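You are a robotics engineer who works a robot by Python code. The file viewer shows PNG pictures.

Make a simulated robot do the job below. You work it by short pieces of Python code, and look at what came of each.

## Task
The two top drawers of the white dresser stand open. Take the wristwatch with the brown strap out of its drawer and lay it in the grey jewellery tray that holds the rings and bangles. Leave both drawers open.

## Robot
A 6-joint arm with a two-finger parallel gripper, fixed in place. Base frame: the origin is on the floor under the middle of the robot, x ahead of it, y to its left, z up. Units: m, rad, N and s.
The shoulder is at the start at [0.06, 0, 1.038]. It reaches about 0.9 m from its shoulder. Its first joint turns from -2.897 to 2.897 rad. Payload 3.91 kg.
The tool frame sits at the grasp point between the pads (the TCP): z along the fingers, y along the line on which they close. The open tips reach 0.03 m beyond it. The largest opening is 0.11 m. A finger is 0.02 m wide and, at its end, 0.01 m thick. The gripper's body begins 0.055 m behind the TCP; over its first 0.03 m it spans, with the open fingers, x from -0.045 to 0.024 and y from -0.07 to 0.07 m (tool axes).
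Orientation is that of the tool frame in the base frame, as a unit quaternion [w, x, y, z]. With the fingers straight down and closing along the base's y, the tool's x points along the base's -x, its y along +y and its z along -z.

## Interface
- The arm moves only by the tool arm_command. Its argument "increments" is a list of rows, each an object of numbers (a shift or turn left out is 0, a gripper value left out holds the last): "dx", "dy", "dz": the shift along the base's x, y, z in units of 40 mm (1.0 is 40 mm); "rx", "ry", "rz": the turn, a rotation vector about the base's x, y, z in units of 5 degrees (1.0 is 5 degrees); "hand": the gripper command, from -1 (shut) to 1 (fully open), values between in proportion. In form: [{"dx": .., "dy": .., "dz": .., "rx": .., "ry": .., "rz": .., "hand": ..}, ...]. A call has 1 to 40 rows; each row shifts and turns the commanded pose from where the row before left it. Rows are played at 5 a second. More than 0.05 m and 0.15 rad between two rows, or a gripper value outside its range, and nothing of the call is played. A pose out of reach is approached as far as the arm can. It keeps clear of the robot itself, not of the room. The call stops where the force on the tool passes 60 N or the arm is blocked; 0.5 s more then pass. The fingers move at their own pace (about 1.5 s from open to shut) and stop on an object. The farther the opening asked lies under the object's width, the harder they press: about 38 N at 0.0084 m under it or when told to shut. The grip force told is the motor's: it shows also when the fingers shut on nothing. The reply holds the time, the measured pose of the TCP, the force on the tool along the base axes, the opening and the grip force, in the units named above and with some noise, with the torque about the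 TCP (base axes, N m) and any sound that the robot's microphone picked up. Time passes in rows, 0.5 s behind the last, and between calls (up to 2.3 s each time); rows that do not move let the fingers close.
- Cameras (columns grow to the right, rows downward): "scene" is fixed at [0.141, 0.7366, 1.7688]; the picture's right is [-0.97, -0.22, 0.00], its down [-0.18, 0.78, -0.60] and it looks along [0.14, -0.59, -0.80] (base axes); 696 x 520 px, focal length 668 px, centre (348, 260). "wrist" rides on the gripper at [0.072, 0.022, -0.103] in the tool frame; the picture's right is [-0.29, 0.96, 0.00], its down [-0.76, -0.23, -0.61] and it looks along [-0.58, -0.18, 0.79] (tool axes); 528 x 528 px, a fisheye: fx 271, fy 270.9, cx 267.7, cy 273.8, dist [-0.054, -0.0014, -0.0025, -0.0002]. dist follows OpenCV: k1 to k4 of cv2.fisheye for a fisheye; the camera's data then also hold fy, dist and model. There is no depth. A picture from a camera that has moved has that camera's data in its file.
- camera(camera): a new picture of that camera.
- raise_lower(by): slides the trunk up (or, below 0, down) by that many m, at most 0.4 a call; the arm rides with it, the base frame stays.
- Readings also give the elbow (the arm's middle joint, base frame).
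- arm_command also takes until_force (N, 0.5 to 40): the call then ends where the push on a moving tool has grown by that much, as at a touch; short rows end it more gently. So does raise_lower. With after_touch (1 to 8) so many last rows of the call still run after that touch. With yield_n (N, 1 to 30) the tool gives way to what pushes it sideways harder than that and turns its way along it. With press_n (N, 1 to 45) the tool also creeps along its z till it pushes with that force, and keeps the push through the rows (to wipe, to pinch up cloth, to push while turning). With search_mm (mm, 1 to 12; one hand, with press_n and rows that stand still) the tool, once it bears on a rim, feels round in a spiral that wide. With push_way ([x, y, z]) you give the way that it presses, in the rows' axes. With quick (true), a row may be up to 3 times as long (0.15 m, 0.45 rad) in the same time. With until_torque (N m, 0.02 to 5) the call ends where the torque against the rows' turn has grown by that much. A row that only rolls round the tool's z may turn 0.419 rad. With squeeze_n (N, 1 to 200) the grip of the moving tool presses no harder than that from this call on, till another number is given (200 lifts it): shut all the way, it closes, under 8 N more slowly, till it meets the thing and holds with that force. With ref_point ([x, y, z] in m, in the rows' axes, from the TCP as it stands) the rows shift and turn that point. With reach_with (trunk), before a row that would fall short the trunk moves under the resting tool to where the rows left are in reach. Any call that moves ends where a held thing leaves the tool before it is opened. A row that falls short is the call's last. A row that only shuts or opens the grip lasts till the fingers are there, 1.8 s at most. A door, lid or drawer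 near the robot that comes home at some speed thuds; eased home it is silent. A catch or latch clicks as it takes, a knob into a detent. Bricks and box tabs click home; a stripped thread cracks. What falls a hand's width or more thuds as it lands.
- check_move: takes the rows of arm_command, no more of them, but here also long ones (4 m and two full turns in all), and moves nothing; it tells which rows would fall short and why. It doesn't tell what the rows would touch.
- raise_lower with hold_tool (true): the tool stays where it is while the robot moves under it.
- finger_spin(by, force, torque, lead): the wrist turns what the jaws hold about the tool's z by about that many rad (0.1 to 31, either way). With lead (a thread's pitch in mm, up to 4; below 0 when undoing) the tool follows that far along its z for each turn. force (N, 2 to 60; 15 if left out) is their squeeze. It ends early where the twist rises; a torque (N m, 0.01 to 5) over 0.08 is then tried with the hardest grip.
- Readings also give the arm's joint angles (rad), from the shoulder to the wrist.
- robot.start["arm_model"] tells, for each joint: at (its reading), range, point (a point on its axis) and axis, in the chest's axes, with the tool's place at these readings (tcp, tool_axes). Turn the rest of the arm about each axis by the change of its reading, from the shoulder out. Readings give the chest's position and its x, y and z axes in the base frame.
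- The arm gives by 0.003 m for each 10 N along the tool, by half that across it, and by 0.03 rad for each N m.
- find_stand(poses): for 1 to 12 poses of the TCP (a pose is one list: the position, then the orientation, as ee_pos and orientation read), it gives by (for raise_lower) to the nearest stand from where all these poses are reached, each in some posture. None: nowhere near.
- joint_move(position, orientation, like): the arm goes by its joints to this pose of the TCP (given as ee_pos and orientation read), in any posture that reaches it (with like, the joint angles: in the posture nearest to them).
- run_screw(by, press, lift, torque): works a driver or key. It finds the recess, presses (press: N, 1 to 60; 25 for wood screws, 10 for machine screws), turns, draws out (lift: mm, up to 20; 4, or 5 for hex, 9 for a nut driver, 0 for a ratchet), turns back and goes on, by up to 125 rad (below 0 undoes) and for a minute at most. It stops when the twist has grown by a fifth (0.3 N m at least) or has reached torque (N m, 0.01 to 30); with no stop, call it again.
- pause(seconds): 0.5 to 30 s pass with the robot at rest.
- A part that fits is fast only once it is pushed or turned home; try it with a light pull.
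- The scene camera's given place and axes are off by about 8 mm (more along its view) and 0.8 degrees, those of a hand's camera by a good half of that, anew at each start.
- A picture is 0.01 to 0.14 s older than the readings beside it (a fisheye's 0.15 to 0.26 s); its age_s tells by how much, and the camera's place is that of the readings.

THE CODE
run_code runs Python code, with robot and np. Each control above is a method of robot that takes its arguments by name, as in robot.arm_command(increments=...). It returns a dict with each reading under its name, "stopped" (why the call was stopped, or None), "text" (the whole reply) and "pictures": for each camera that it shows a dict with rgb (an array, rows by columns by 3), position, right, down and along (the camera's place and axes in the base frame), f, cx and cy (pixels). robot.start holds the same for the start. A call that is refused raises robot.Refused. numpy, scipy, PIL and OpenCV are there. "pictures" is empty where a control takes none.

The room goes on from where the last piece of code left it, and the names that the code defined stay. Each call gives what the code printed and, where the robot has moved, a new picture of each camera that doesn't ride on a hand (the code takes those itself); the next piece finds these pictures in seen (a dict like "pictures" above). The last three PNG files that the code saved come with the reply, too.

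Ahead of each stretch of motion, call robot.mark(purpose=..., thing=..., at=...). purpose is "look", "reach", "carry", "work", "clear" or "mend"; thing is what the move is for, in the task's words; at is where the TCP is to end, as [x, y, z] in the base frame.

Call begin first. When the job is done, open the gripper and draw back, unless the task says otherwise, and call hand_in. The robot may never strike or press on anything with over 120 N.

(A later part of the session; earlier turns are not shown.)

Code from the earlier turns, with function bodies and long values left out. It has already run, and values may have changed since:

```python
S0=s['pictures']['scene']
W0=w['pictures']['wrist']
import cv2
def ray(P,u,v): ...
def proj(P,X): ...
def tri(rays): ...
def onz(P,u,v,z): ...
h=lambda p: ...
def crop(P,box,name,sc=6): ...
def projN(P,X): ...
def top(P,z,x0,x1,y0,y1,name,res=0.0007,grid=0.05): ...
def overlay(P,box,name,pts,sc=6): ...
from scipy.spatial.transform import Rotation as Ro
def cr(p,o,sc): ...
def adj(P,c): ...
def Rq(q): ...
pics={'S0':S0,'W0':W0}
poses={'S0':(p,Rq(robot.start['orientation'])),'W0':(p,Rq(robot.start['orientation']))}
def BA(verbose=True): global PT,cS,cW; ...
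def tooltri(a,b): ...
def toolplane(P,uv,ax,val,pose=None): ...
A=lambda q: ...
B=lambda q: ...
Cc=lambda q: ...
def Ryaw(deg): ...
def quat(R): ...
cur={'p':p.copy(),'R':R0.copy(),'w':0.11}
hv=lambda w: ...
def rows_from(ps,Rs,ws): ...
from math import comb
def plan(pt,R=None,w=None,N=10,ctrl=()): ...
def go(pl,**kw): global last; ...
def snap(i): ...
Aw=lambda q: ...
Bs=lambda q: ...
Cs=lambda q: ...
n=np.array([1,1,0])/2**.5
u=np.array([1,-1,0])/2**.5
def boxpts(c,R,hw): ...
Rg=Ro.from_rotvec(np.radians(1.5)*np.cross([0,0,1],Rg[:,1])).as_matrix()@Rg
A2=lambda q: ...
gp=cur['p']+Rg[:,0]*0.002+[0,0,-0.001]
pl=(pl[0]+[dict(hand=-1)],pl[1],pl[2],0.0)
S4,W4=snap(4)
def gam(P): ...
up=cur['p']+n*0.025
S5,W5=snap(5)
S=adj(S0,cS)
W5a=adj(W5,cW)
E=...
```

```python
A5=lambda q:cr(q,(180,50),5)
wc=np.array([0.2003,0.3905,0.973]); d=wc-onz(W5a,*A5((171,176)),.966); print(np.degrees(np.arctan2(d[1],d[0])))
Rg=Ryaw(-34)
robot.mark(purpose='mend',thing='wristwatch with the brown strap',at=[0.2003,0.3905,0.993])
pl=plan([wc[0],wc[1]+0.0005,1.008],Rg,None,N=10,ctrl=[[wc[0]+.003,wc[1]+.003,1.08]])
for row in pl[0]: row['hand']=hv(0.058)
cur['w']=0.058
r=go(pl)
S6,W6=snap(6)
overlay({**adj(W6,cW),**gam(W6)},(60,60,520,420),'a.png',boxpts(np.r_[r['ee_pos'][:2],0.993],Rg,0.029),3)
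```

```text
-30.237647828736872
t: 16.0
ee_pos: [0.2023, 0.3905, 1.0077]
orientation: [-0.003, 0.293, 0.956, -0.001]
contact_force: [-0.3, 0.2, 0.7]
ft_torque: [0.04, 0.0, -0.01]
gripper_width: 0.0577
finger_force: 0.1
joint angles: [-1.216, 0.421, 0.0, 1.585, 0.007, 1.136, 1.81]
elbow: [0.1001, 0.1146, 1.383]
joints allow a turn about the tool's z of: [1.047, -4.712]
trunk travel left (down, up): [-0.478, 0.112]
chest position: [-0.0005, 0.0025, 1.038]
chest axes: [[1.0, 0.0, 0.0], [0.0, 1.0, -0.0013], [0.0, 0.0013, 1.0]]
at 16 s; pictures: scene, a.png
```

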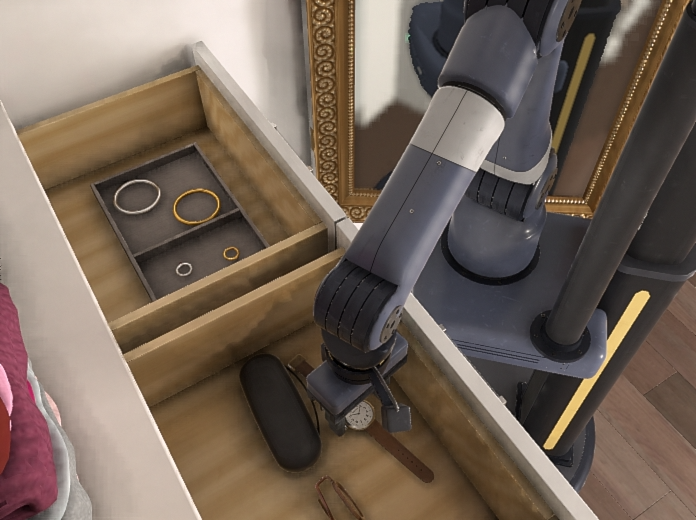

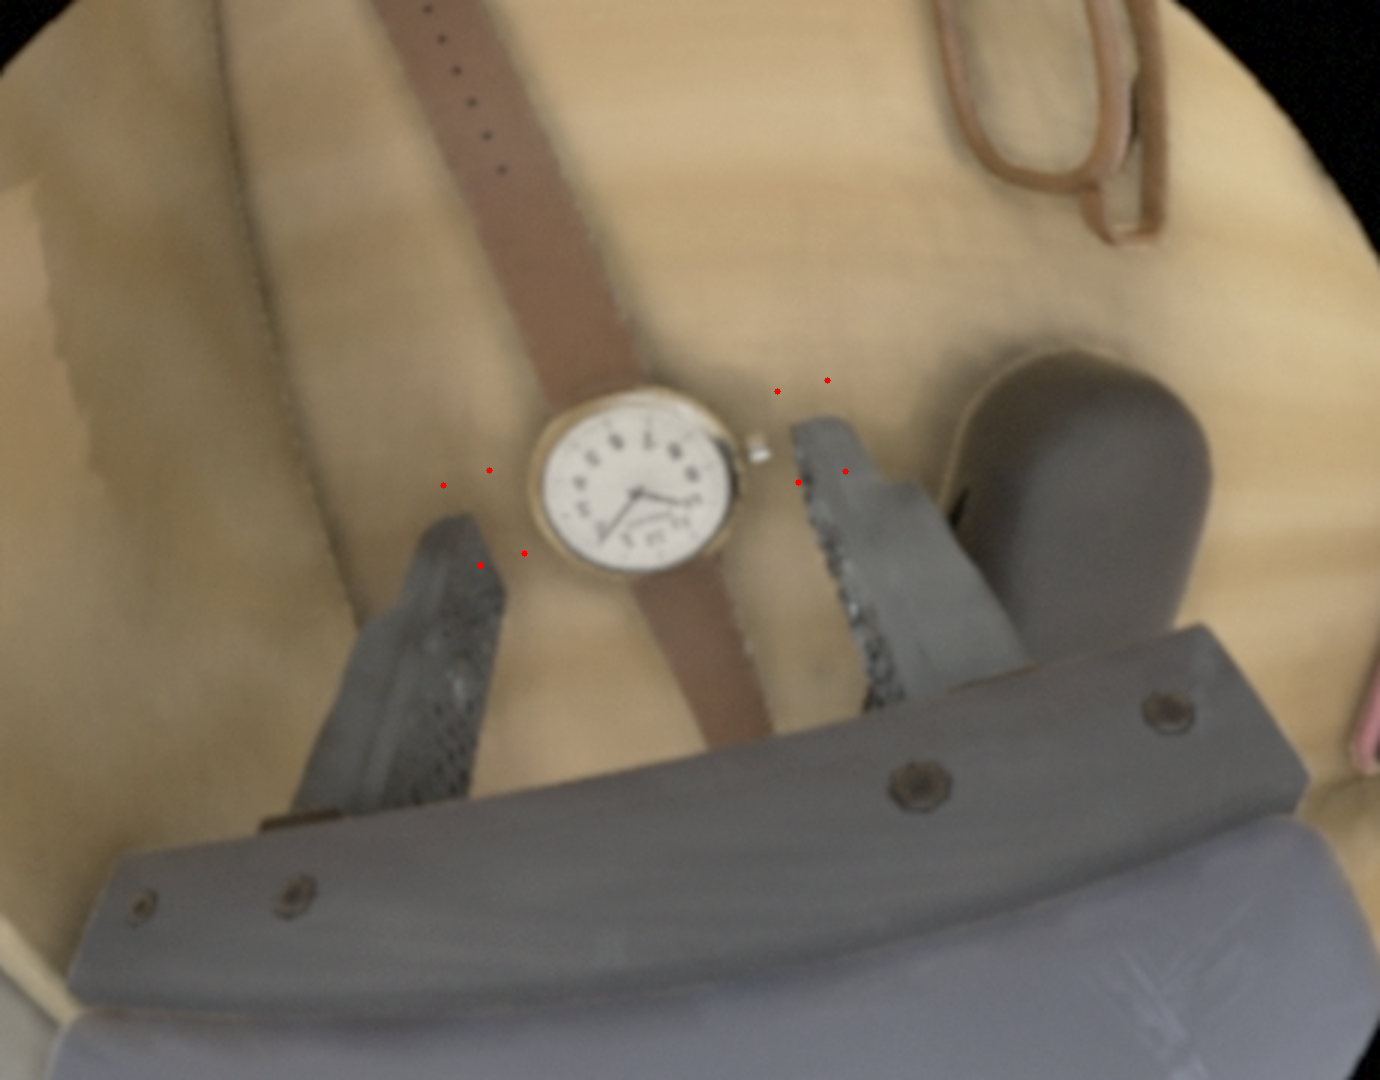

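```python
p6,R6=poses['W6']
X=onz(adj(W6,cW),*A2((639,492)),.973);print(X,R6.T@(X-p6))
rows=[dict(dz=-0.1,dx=-0.015)]*2+[dict(dz=-0.04)]*9
r=go((rows,cur['p']+[-0.0012,0,-0.0224],cur['R'],None),until_force=6)
S7,W7=snap(7)
crop(gam(W7),(160,160,400,300),'a.png',6)
```

```text
[0.2008 0.3904 0.973 ] [ 0.0011 -0.0008  0.0347]
t: 18.2
ee_pos: [0.1983, 0.3908, 0.9946]
orientation: [-0.003, 0.293, 0.956, 0.0]
contact_force: [-0.3, 0.4, 2.0]
ft_torque: [0.08, -0.03, 0.0]
gripper_width: 0.0577
finger_force: 0.1
joint angles: [-1.225, 0.442, 0.0, 1.602, 0.005, 1.098, 1.817]
elbow: [0.1006, 0.1206, 1.3781]
joints allow a turn about the tool's z of: [1.047, -4.712]
trunk travel left (down, up): [-0.478, 0.112]
chest position: [-0.0006, 0.0024, 1.038]
chest axes: [[1.0, 0.0, 0.0001], [0.0, 1.0, -0.0012], [-0.0001, 0.0012, 1.0]]
stopped in row 8: the force on the tool changed by as much as was asked; the commanded pose now lies on the row's line, as far along as the tool got
at 18 s; pictures: scene, a.png
```

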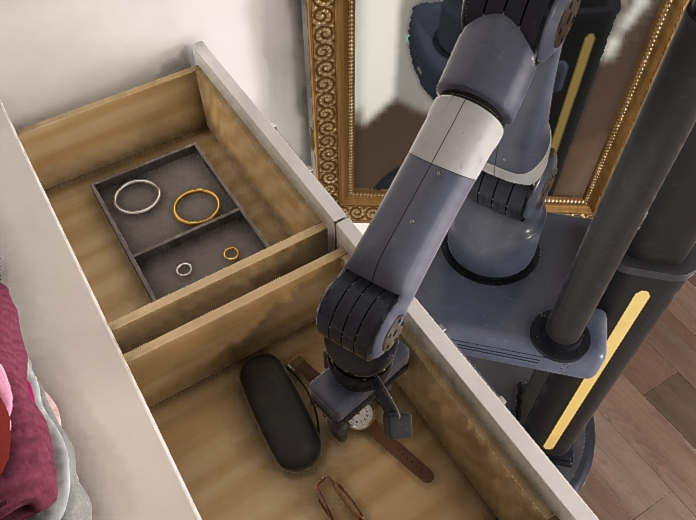

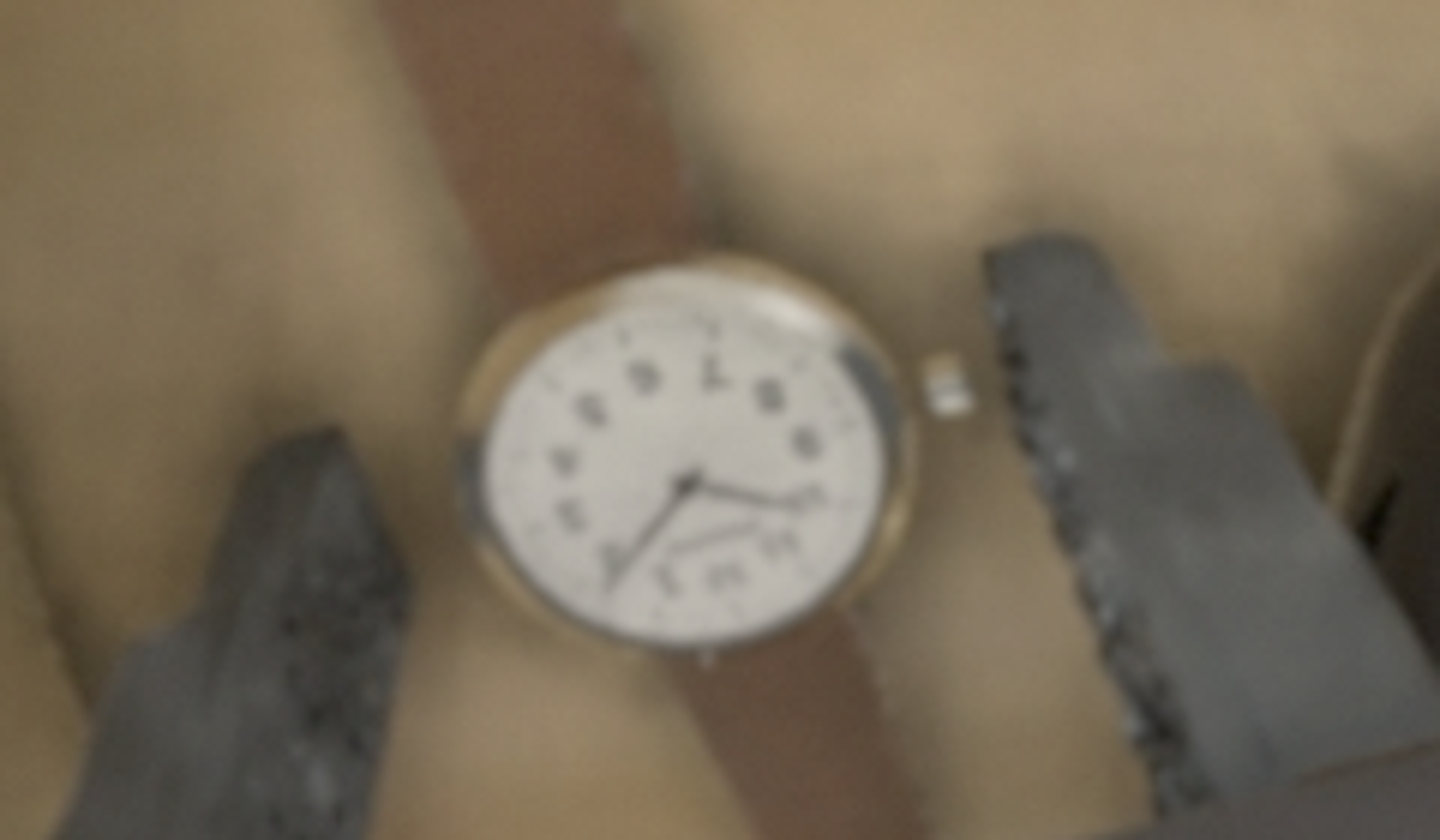

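```python
r=go(([dict(hand=-1)],cur['p'],cur['R'],0.0),squeeze_n=20)
S8,W8=snap(8)
crop(gam(W8),(160,160,400,300),'a.png',6);crop(gam(W4),(160,160,400,300),'b.png',6)
dd=np.abs(S5['rgb'].astype(int)-S0['rgb']).astype('u1');crop({'rgb':np.clip(dd.astype(int)*3,0,255).astype('u1')},(200,240,480,520),'c.png',3)
```

```text
t: 19.4
ee_pos: [0.1983, 0.3907, 0.9948]
orientation: [-0.001, 0.293, 0.956, -0.002]
contact_force: [-1.2, -0.1, 1.7]
mean force: [-0.13, 0.09, 1.23]
ft_torque: [0.03, 0.0, 0.0]
gripper_width: 0.0384
finger_force: 18.6
joint angles: [-1.225, 0.442, 0.0, 1.6, 0.003, 1.1, 1.819]
elbow: [0.1037, 0.1216, 1.3804]
joints allow a turn about the tool's z of: [1.047, -4.712]
trunk travel left (down, up): [-0.478, 0.112]
chest position: [-0.0005, 0.0024, 1.038]
chest axes: [[1.0, 0.0, 0.0], [0.0, 1.0, -0.0012], [0.0, 0.0012, 1.0]]
at 19 s; pictures: scene, a.png, b.png, c.png
```

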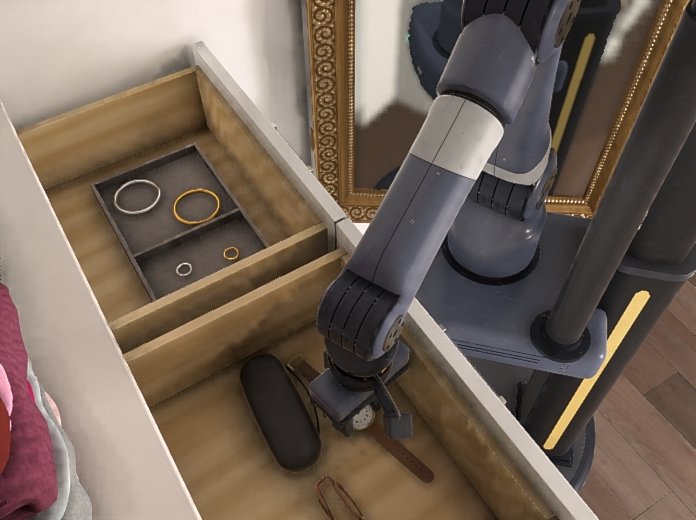

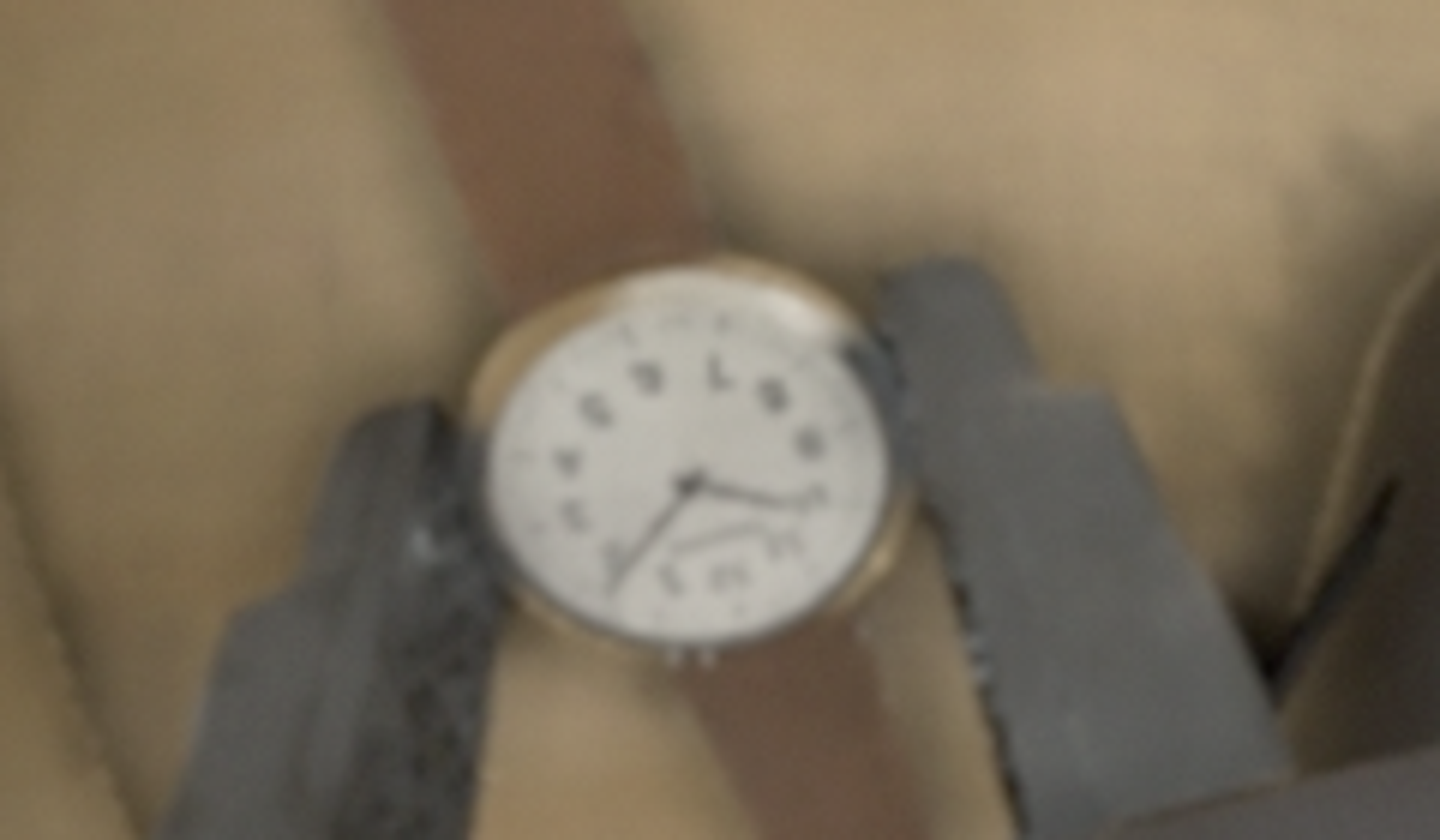

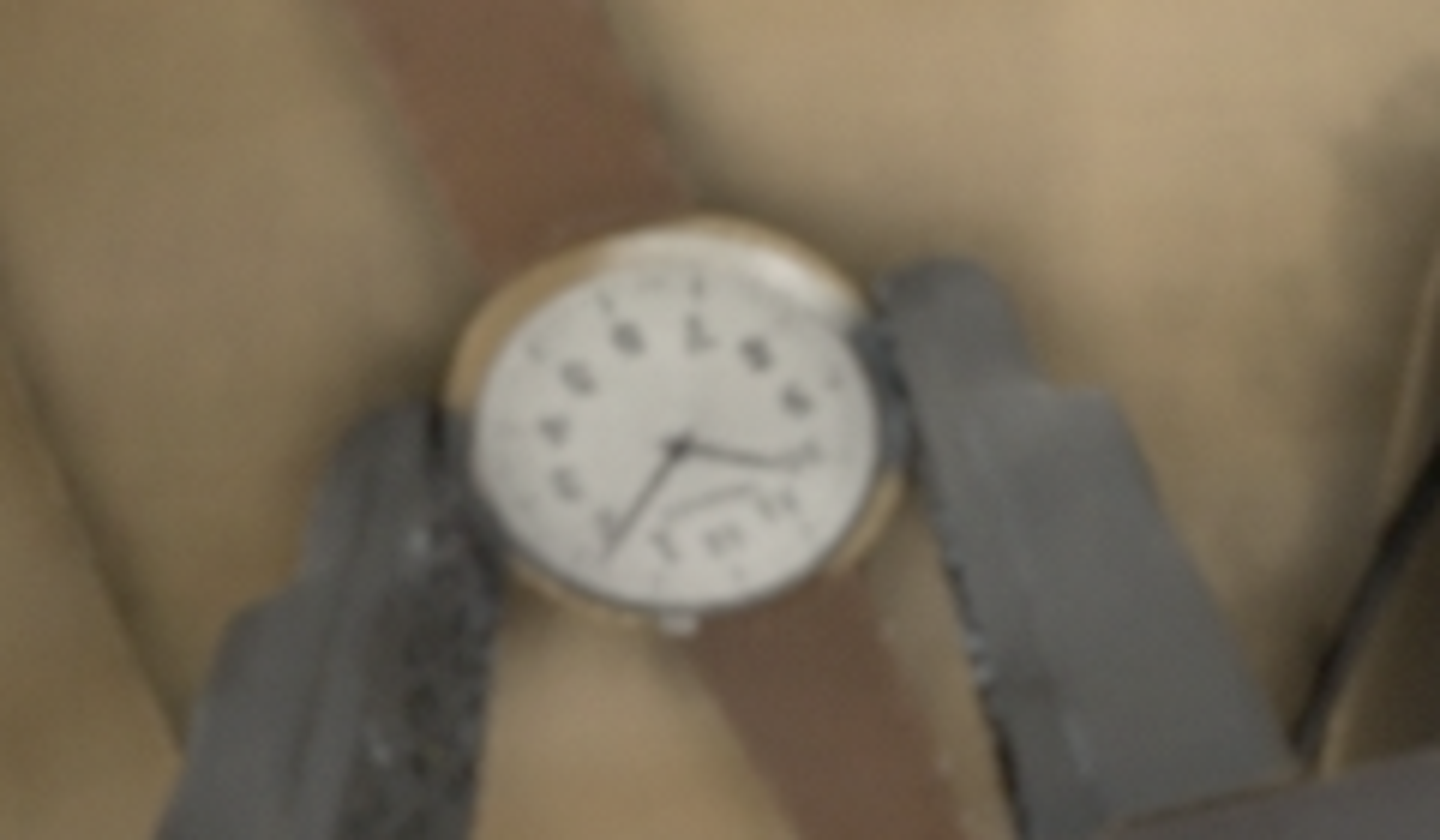

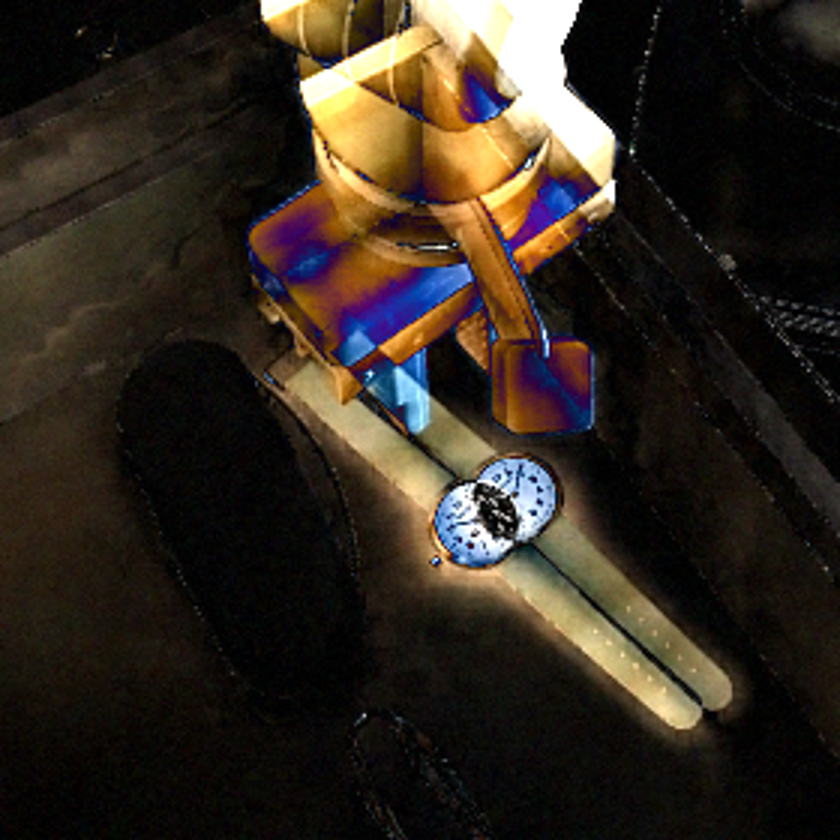

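```python
cur['p']=np.array(last['ee_pos']);cur['R']=Rg
up=cur['p']+[0,0,0.025]
robot.mark(purpose='carry',thing='wristwatch with the brown strap',at=up.tolist())
r=go(plan(up,None,None,N=6))
S9,W9=snap(9)
last=robot.pause(seconds=1.5);print(last['text'])
S10,W10=snap(10)
def shift(Pa,Pb,box):
    a=cv2.cvtColor(Pa['rgb'],cv2.COLOR_RGB2GRAY).astype('f4');b=cv2.cvtColor(Pb['rgb'],cv2.COLOR_RGB2GRAY).astype('f4')
    M=np.array([[1,0,box[0]],[0,1,box[1]]],'f4')
    try: c,M=cv2.findTransformECC(a[box[1]:box[3],box[0]:box[2]].copy(),b,M,cv2.MOTION_TRANSLATION,(3,100,1e-5),None,3)
    except Exception as e: return None
    return M[:,2]-box[:2],c
bx=(250,218,300,262)
print(shift(W8,W9,bx),shift(W8,W10,bx))
crop(gam(W9),(100,20,440,340),'a.png',3);crop(gam(W10),(100,20,440,340),'b.png',3);crop(S10,(230,260,480,500),'c.png',4)
```

```text
t: 21.1
ee_pos: [0.2009, 0.3912, 1.0189]
orientation: [-0.001, 0.293, 0.956, -0.002]
contact_force: [0.0, -0.5, -0.1]
ft_torque: [0.01, -0.02, -0.02]
gripper_width: 0.0384
finger_force: 18.6
joint angles: [-1.225, 0.41, 0.0, 1.562, 0.003, 1.171, 1.819]
elbow: [0.1, 0.1088, 1.3849]
joints allow a turn about the tool's z of: [1.047, -4.712]
trunk travel left (down, up): [-0.478, 0.112]
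chest position: [-0.0005, 0.0025, 1.038]
chest axes: [[1.0, 0.0, 0.0], [0.0, 1.0, -0.0013], [0.0, 0.0013, 1.0]]
t: 22.6
ee_pos: [0.2008, 0.3912, 1.0189]
orientation: [-0.001, 0.293, 0.956, -0.002]
contact_force: [0.9, 0.4, -0.8]
mean force: [0.08, 0.13, -0.43]
ft_torque: [0.02, 0.01, 0.0]
gripper_width: 0.0384
finger_force: 18.0
joint angles: [-1.225, 0.408, 0.0, 1.562, 0.003, 1.171, 1.82]
elbow: [0.1, 0.1088, 1.3849]
trunk travel left (down, up): [-0.478, 0.112]
chest position: [-0.0005, 0.0024, 1.038]
chest axes: [[1.0, 0.0, 0.0], [0.0, 1.0, -0.0013], [0.0, 0.0013, 1.0]]
(array([-0.0008, -0.0364]), 0.9924431065275883) (array([ 0.0095, -0.0281]), 0.9923582734686788)
at 23 s; pictures: scene, a.png, b.png, c.png
```

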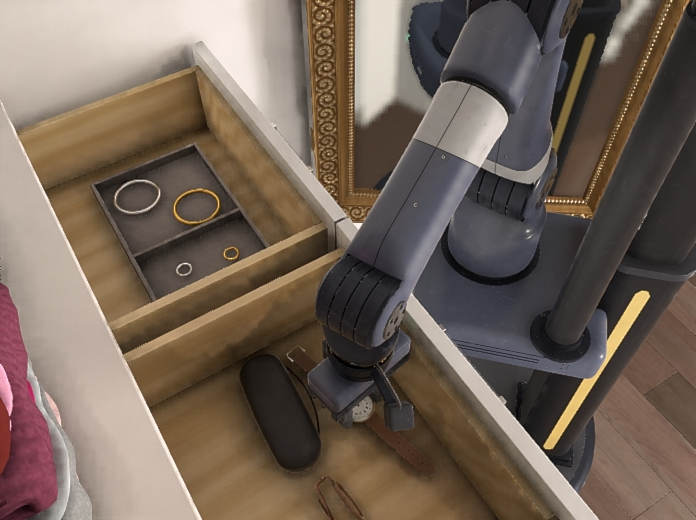

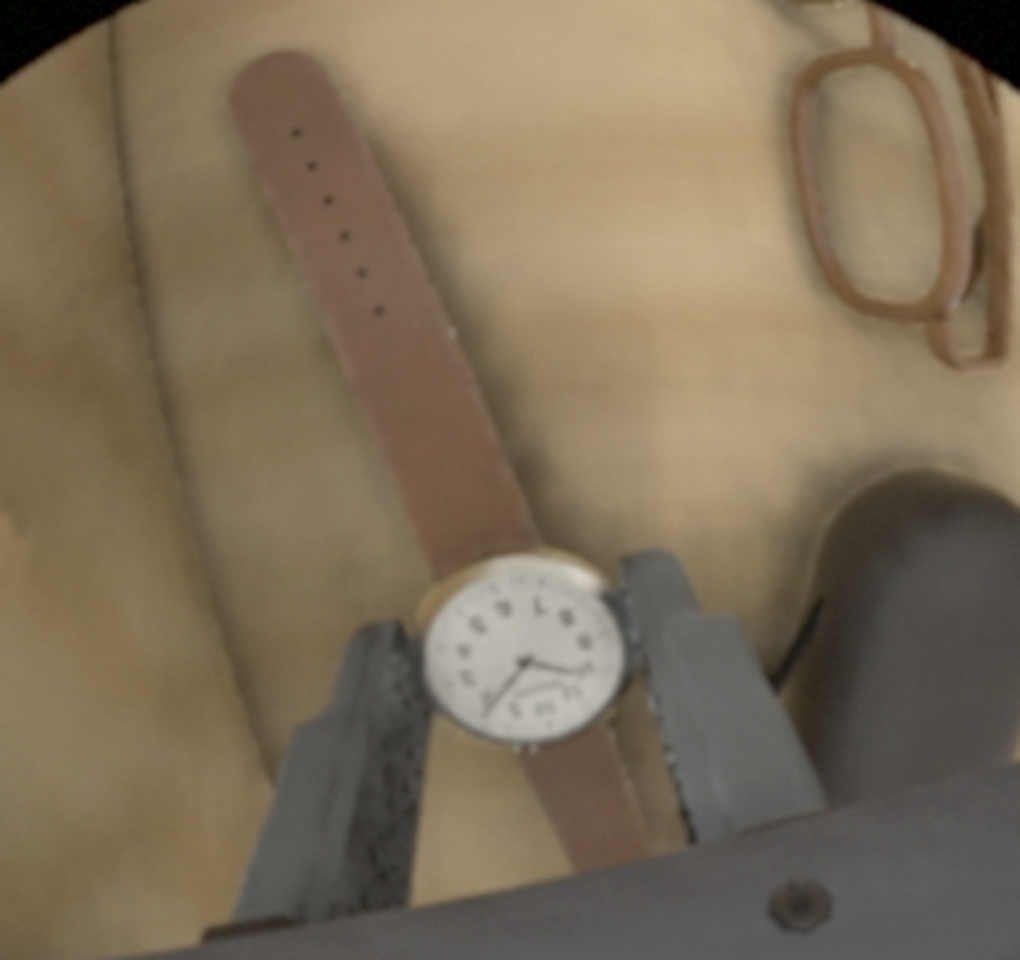

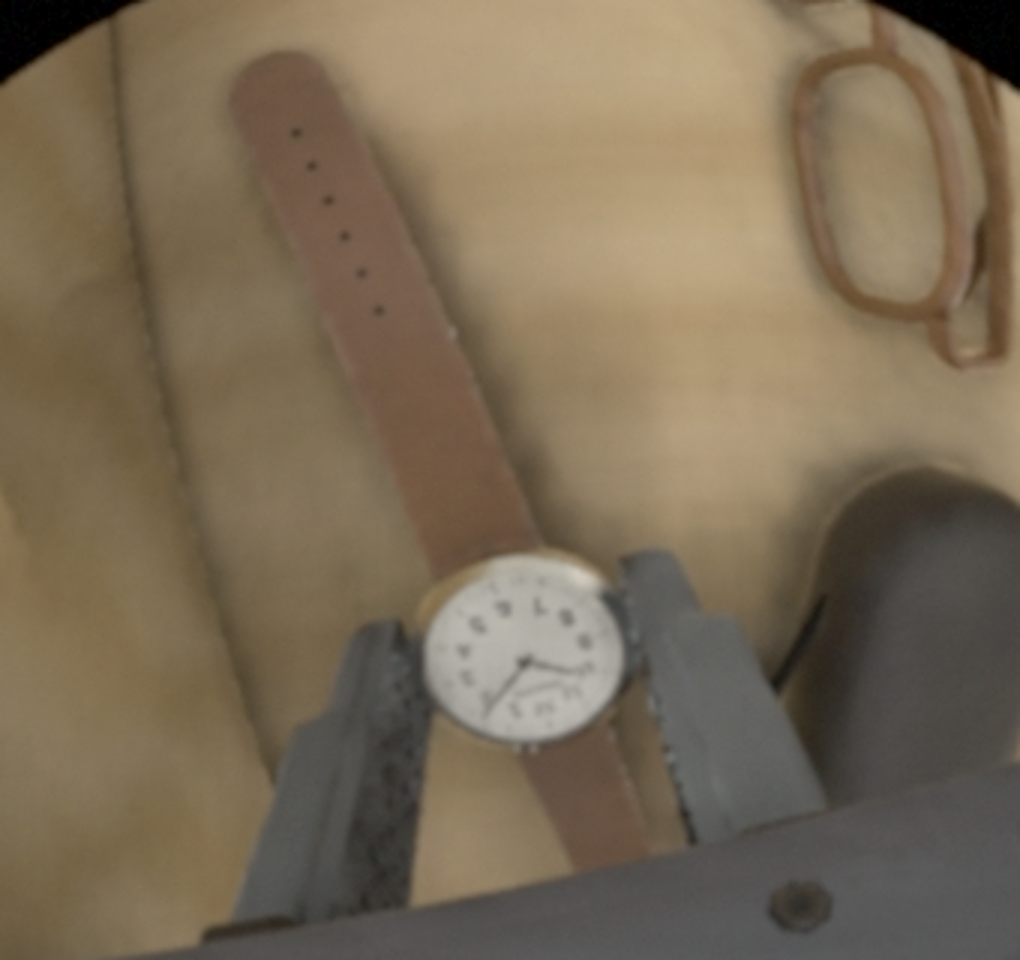

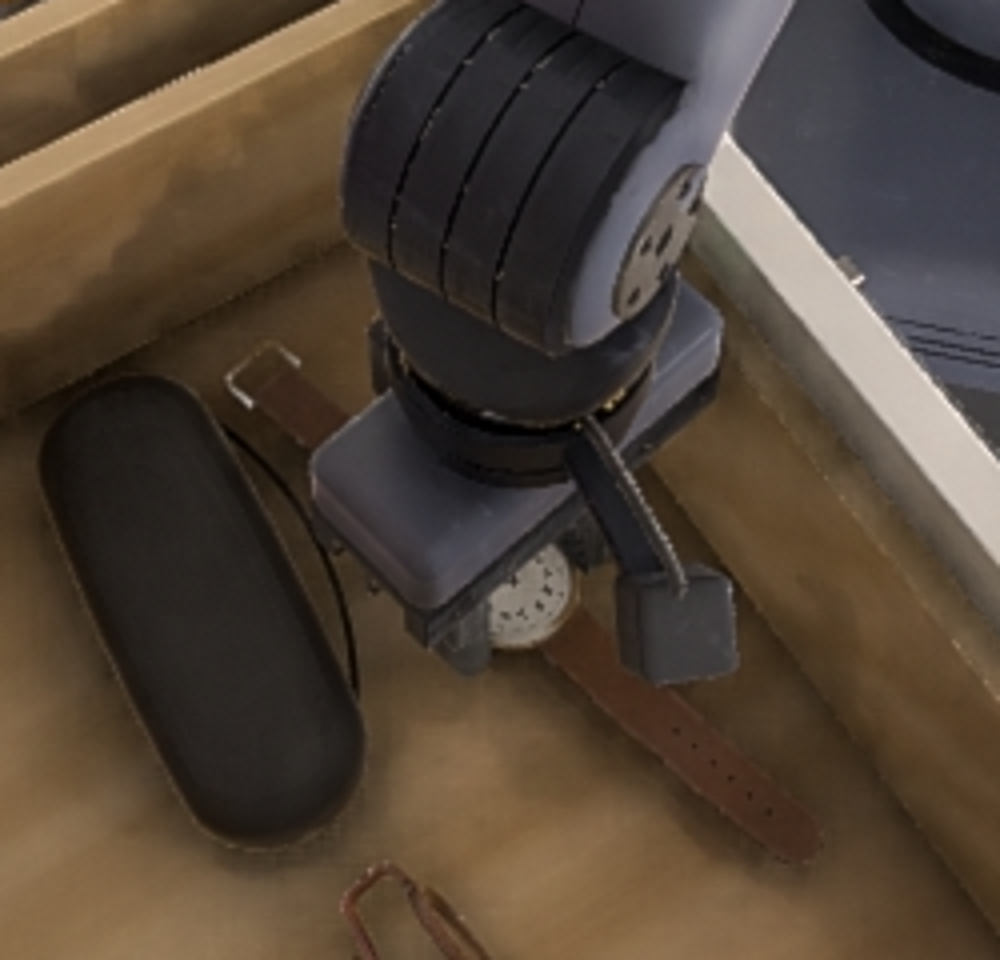

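```python
Wx=adj(W10,cW);px,Rx=poses['W10']
Sx=lambda q:cr(q,(230,260),4);Wc=lambda q:cr(q,(100,20),3)
for nm,a,b in [('h1',(769,812),(296,132)),('h6',(676,731),(379,310)),('tip',(815,855),(275,52)),('dial',(515,580),(526,661))]:
    X,e=tri([ray(S,*Sx(a)),ray(Wx,*Wc(b))]);print(nm,X,Rx.T@(X-px),e[0])
# buckle on the watch's vertical plane
ax=np.array([np.cos(np.radians(-30.5)),np.sin(np.radians(-30.5)),0]);nn=np.array([-ax[1],ax[0],0])
def onplane(P,uv,c,nn):
    o,d=ray(P,*uv);return o+d*((c-o)@nn)/(d@nn)
for q in [(250,360),(275,385),(815,855),(769,812),(676,731),(515,580)]:
    X=onplane(S,Sx(q),px,nn);print(q,(X-px)@ax,X[2])
crop(gam(W8),(100,20,440,340),'a.png',3)
```

```text
h1 [0.1149 0.4407 0.9905] [ 0.0989 -0.007   0.0285] 2.772575846043519e-05
h6 [0.1453 0.4231 0.9911] [ 0.0639 -0.0045  0.0279] 7.66223788117141e-05
tip [0.1008 0.4508 0.9904] [ 0.1162 -0.0065  0.0286] 0.000934034799389112
dial [0.201  0.3904 0.997 ] [-0.0006 -0.0005  0.0219] 0.00038005796880662916
(250, 360) 0.11574274755193194 0.9915691009429363
(275, 385) 0.10443095582201707 0.98924981631387
(815, 855) -0.1167905601840796 0.9912664229135801
(769, 812) -0.09960971989387463 0.993092419693668
(676, 731) -0.06440391431838498 0.9928473209142644
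(515, 580) -5.077388008800039e-05 0.9999255913926354
at 23 s; pictures: a.png
```

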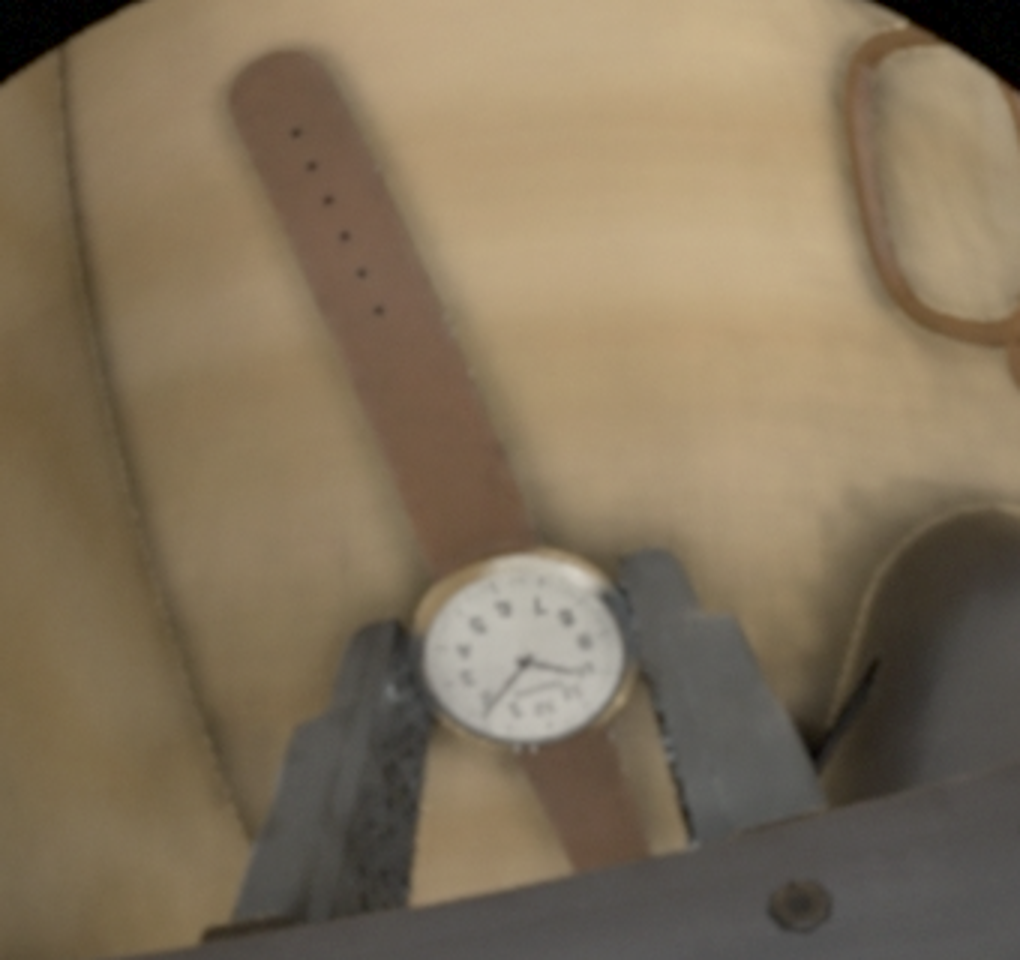

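```python
W=adj(W0,cW)
avg=np.mean([pics[k]['rgb'].astype('f4') for k in pics if k[0]=='S' and k!='S0'],0)
Sav={**S,'rgb':(np.clip((avg/255.)**0.6*1.15,0,1)*255).astype('u1')}
crop(Sav,(80,135,280,310),'a.png',7)
un=lambda X:np.array([X@u,X@n,X[2]])
for k in ('c1','div','gb','sb','gr','sr'): print(k,un(PT[k]))
for z in (.983,.988):
    print([un(X) for X in [onz(S,*B((625,113)),z),onz(S,*B((103,322)),z),onz(W,*Cc((1022,495)),z),onz(W,*Cc((592,125)),z),onz(W,*Cc((83,912)),z)]])
crop(gam(W0),(245,105,450,310),'b.png',6)
```

```text
c1 [0.4032 0.394  0.9817]
div [0.2357 0.3955 0.9839]
gb [0.2868 0.4449 0.9701]
sb [0.3546 0.5155 0.9701]
gr [0.1764 0.4402 0.9696]
sr [0.1868 0.5107 0.9697]
[array([0.4045, 0.3926, 0.983 ]), array([0.4052, 0.5693, 0.983 ]), array([0.1268, 0.568 , 0.983 ]), array([0.1265, 0.3898, 0.983 ]), array([0.4033, 0.3906, 0.983 ])]
[array([0.3991, 0.394 , 0.988 ]), array([0.3998, 0.5695, 0.988 ]), array([0.1275, 0.5638, 0.988 ]), array([0.1272, 0.3883, 0.988 ]), array([0.3999, 0.389 , 0.988 ])]
at 23 s; pictures: a.png, b.png
```

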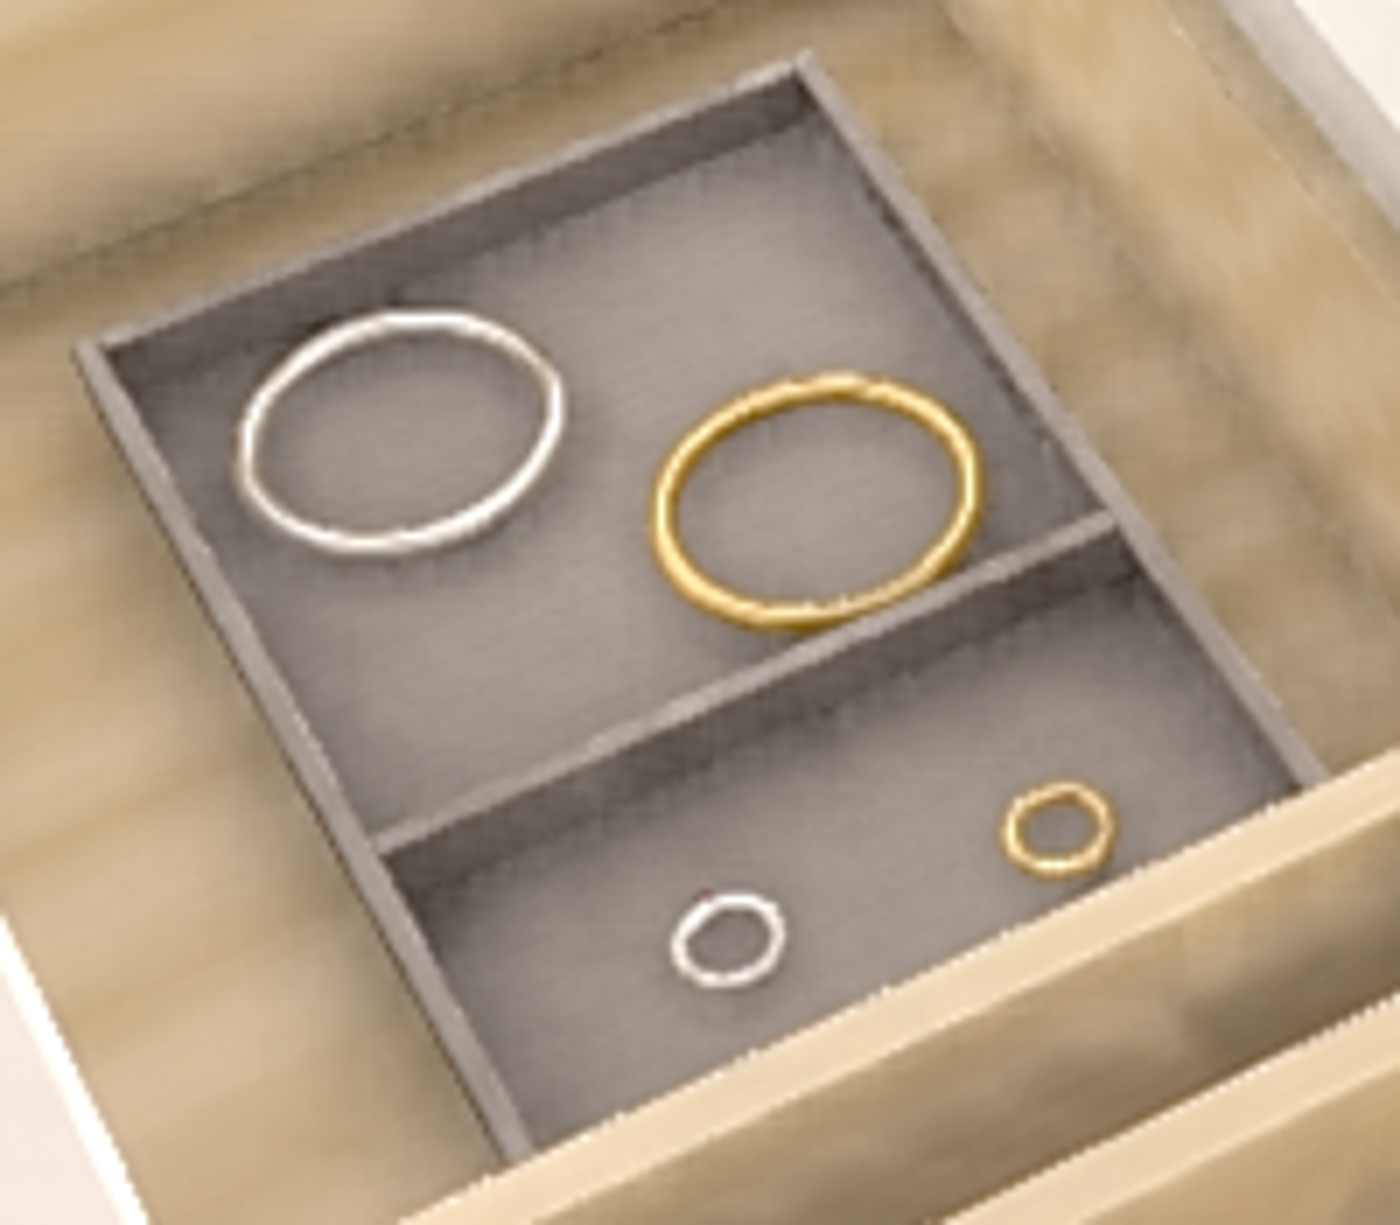

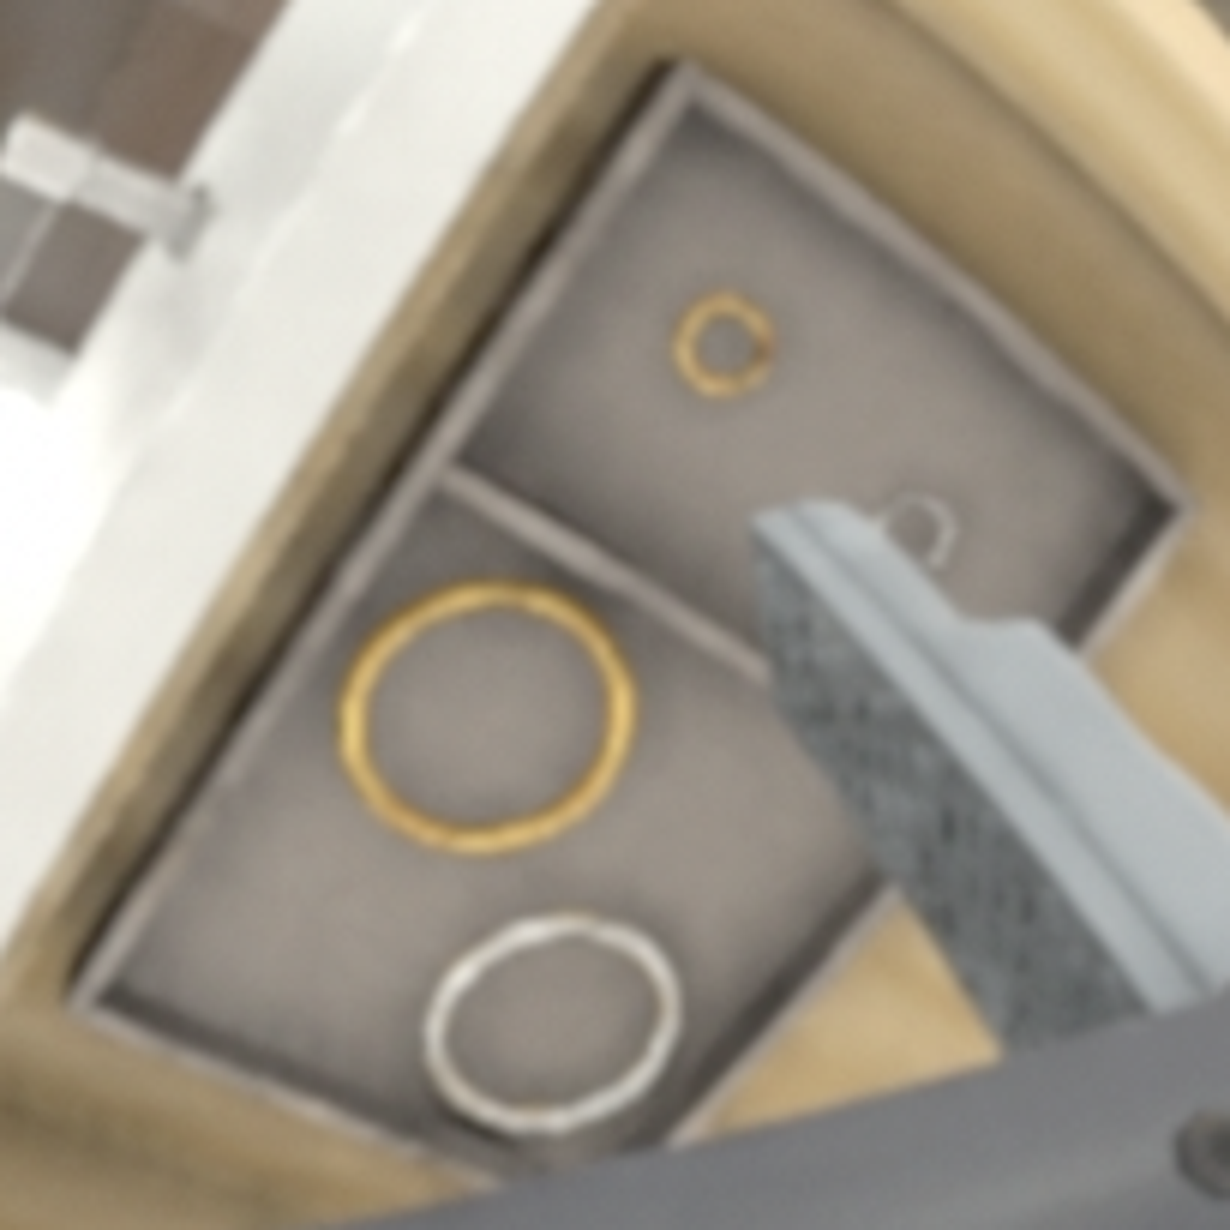

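```python
UN=lambda a,b,z:a*u+b*n+np.array([0,0,z])
wt=np.array([-0.116,0.0073,0]);wt/=np.linalg.norm(wt)   # towards the buckle, tool axes
def place_R(ang,slope):
    R=Ryaw(-45-ang-3.6); d=R@wt
    return Ro.from_rotvec(np.radians(slope)*np.cross([0,0,1],d)).as_matrix()@R
Rp=place_R(34,6); print(un(Rp@wt))
cb=UN(0.287,0.486,0.9805); gp=cb-Rp[:,2]*0.030
hov=gp+[0,0,0.065]
c0=cur['p']
ctrl=[c0+[0,0,0.14]+n*0.005,c0+[0,0,0.2]+n*0.015,(c0+hov)/2*[1,1,0]+[0,0,1.17],np.r_[hov[:2],1.19],np.r_[hov[:2],1.14]]
C=[c0]+ctrl+[hov];m=len(C)-1
q=np.linspace(0,1,600);Pth=sum(comb(m,i)*((1-q)**(m-i)*q**i)[:,None]*C[i] for i in range(m+1))
L=np.r_[0,np.cumsum(np.linalg.norm(np.diff(Pth,axis=0),axis=1))]
N=30;t=(np.arange(N)+.5)/N;v=np.sin(np.clip(np.minimum(t,1-t)/0.25,0,1)*np.pi/2);sl=np.cumsum(v)/v.sum()
ps=[np.array([np.interp(a*L[-1],L,Pth[:,j]) for j in range(3)]) for a in sl]
rv=Ro.from_matrix(Rp@cur['R'].T).as_rotvec();f=np.clip((sl-0.15)/0.8,0,1);f=f*f*(3-2*f)
Rs=[Ro.from_rotvec(rv*a).as_matrix()@cur['R'] for a in f]
for a,b in zip(ps,Rs): print(un(a+b@[0,0,.03]),un(a+b@([0,0,.03]+wt*.118)),un(a+b@([0,0,.03]-wt*.118)))
plc=(rows_from(ps,Rs,[None]*N),ps[-1],Rs[-1],None)
print(L[-1],robot.check_move(increments=plc[0]+[dict(dz=-1.7)])['text'])
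```

```text
[ 0.8245 -0.5561 -0.1045]
[-0.136   0.4166  0.9923] [-0.0219  0.4463  0.9923] [-0.2502  0.3868  0.9923]
[-0.136   0.4169  0.9998] [-0.0219  0.4466  0.9998] [-0.2502  0.3871  0.9998]
[-0.136   0.4174  1.0118] [-0.0218  0.4471  1.0118] [-0.2502  0.3876  1.0118]
[-0.1356  0.4181  1.0279] [-0.0214  0.4479  1.0279] [-0.2498  0.3884  1.0279]
[-0.1343  0.4193  1.0474] [-0.0201  0.449   1.0474] [-0.2485  0.3895  1.0474]
[-0.1309  0.421   1.0691] [-0.0167  0.4507  1.0691] [-0.2451  0.3912  1.0691]
[-0.1233  0.4233  1.0912] [-0.0091  0.4528  1.0912] [-0.2376  0.3938  1.0913]
[-0.1099  0.4264  1.1108] [0.0048 0.4543 1.1106] [-0.2245  0.3985  1.1111]
[-0.0912  0.4299  1.1255] [0.0241 0.455  1.1249] [-0.2065  0.4048  1.126 ]
[-0.0696  0.4335  1.1353] [0.0465 0.4547 1.1342] [-0.1857  0.4124  1.1363]
[-0.0468  0.4371  1.1416] [0.0701 0.4533 1.14  ] [-0.1637  0.421   1.1433]
[-0.0234  0.4406  1.1456] [0.0941 0.451  1.1433] [-0.141   0.4303  1.148 ]
[0.0001 0.4441 1.148 ] [0.118  0.4479 1.1448] [-0.1178  0.4403  1.1512]
[0.0238 0.4475 1.1492] [0.1417 0.4443 1.1451] [-0.0941  0.4507  1.1532]
[0.0475 0.4509 1.1495] [0.1649 0.4404 1.1445] [-0.07    0.4615  1.1544]
[0.0711 0.4543 1.149 ] [0.1876 0.4363 1.143 ] [-0.0453  0.4724  1.1549]
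[0.0948 0.4577 1.1478] [0.2098 0.4322 1.1409] [-0.0202  0.4833  1.1547]
[0.1184 0.4612 1.146 ] [0.2315 0.4284 1.1381] [0.0054 0.4939 1.1539]
[0.142  0.4646 1.1435] [0.2528 0.425  1.1347] [0.0312 0.5042 1.1523]
[0.1656 0.468  1.1403] [0.2738 0.4221 1.1307] [0.0573 0.5139 1.1499]
[0.189  0.4714 1.1361] [0.2946 0.4199 1.1257] [0.0833 0.5229 1.1465]
[0.2121 0.4748 1.1307] [0.3152 0.4185 1.1197] [0.109  0.5311 1.1418]
[0.2348 0.4781 1.1235] [0.3356 0.418  1.1119] [0.134  0.5383 1.1351]
[0.2559 0.4813 1.1135] [0.3549 0.4182 1.1015] [0.1568 0.5443 1.1255]
[0.2728 0.4838 1.0998] [0.3707 0.419  1.0876] [0.1749 0.5486 1.112 ]
[0.2827 0.4853 1.0832] [0.38   0.4198 1.0709] [0.1853 0.5509 1.0955]
[0.2862 0.4859 1.0675] [0.3835 0.4203 1.0552] [0.1889 0.5515 1.0798]
[0.2869 0.486  1.0555] [0.3842 0.4204 1.0431] [0.1896 0.5516 1.0678]
[0.287 0.486 1.048] [0.3843 0.4204 1.0357] [0.1897 0.5516 1.0604]
[0.287  0.486  1.0455] [0.3843 0.4204 1.0332] [0.1897 0.5516 1.0578]
0.5925641323164668 every row is in reach
at 23 s; pictures: scene
```

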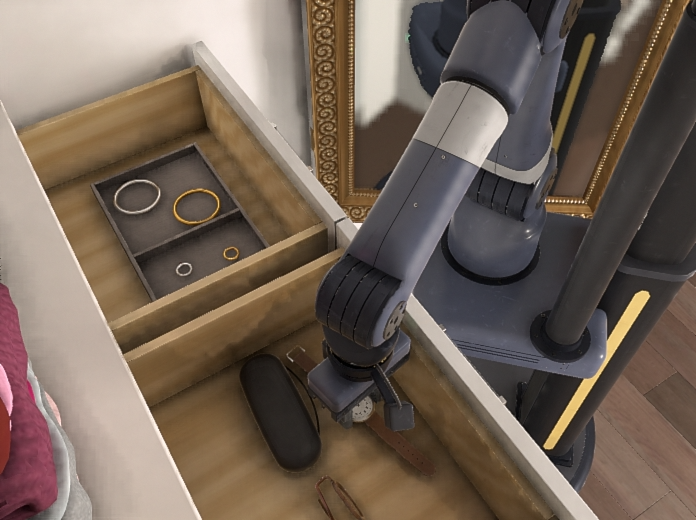

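```python
robot.mark(purpose='carry',thing='wristwatch with the brown strap',at=gp.tolist())
r=go(plc)
S11,W11=snap(11)
print(shift(W8,W11,bx))
crop(W11,(0,0,528,528),'a.png',2);crop(S11,(60,80,320,330),'b.png',4)
```

```text
t: 29.6
ee_pos: [0.5485, 0.1369, 1.076]
orientation: [-0.04, 0.658, 0.751, 0.032]
contact_force: [0.1, -0.4, -0.8]
ft_torque: [0.01, -0.02, 0.0]
gripper_width: 0.0384
finger_force: 17.9
joint angles: [-0.232, 0.588, 0.0, 1.126, 0.103, 1.424, 1.656]
elbow: [0.2321, 0.0413, 1.3582]
joints allow a turn about the tool's z of: [1.222, -4.538]
trunk travel left (down, up): [-0.478, 0.112]
chest position: [0.0013, 0.0006, 1.0382]
chest axes: [[1.0, 0.0, -0.0009], [0.0, 1.0, -0.0007], [0.0009, 0.0007, 1.0]]
(array([ 0.0815, -0.0689]), 0.8940561199133936)
at 30 s; pictures: scene, a.png, b.png
```

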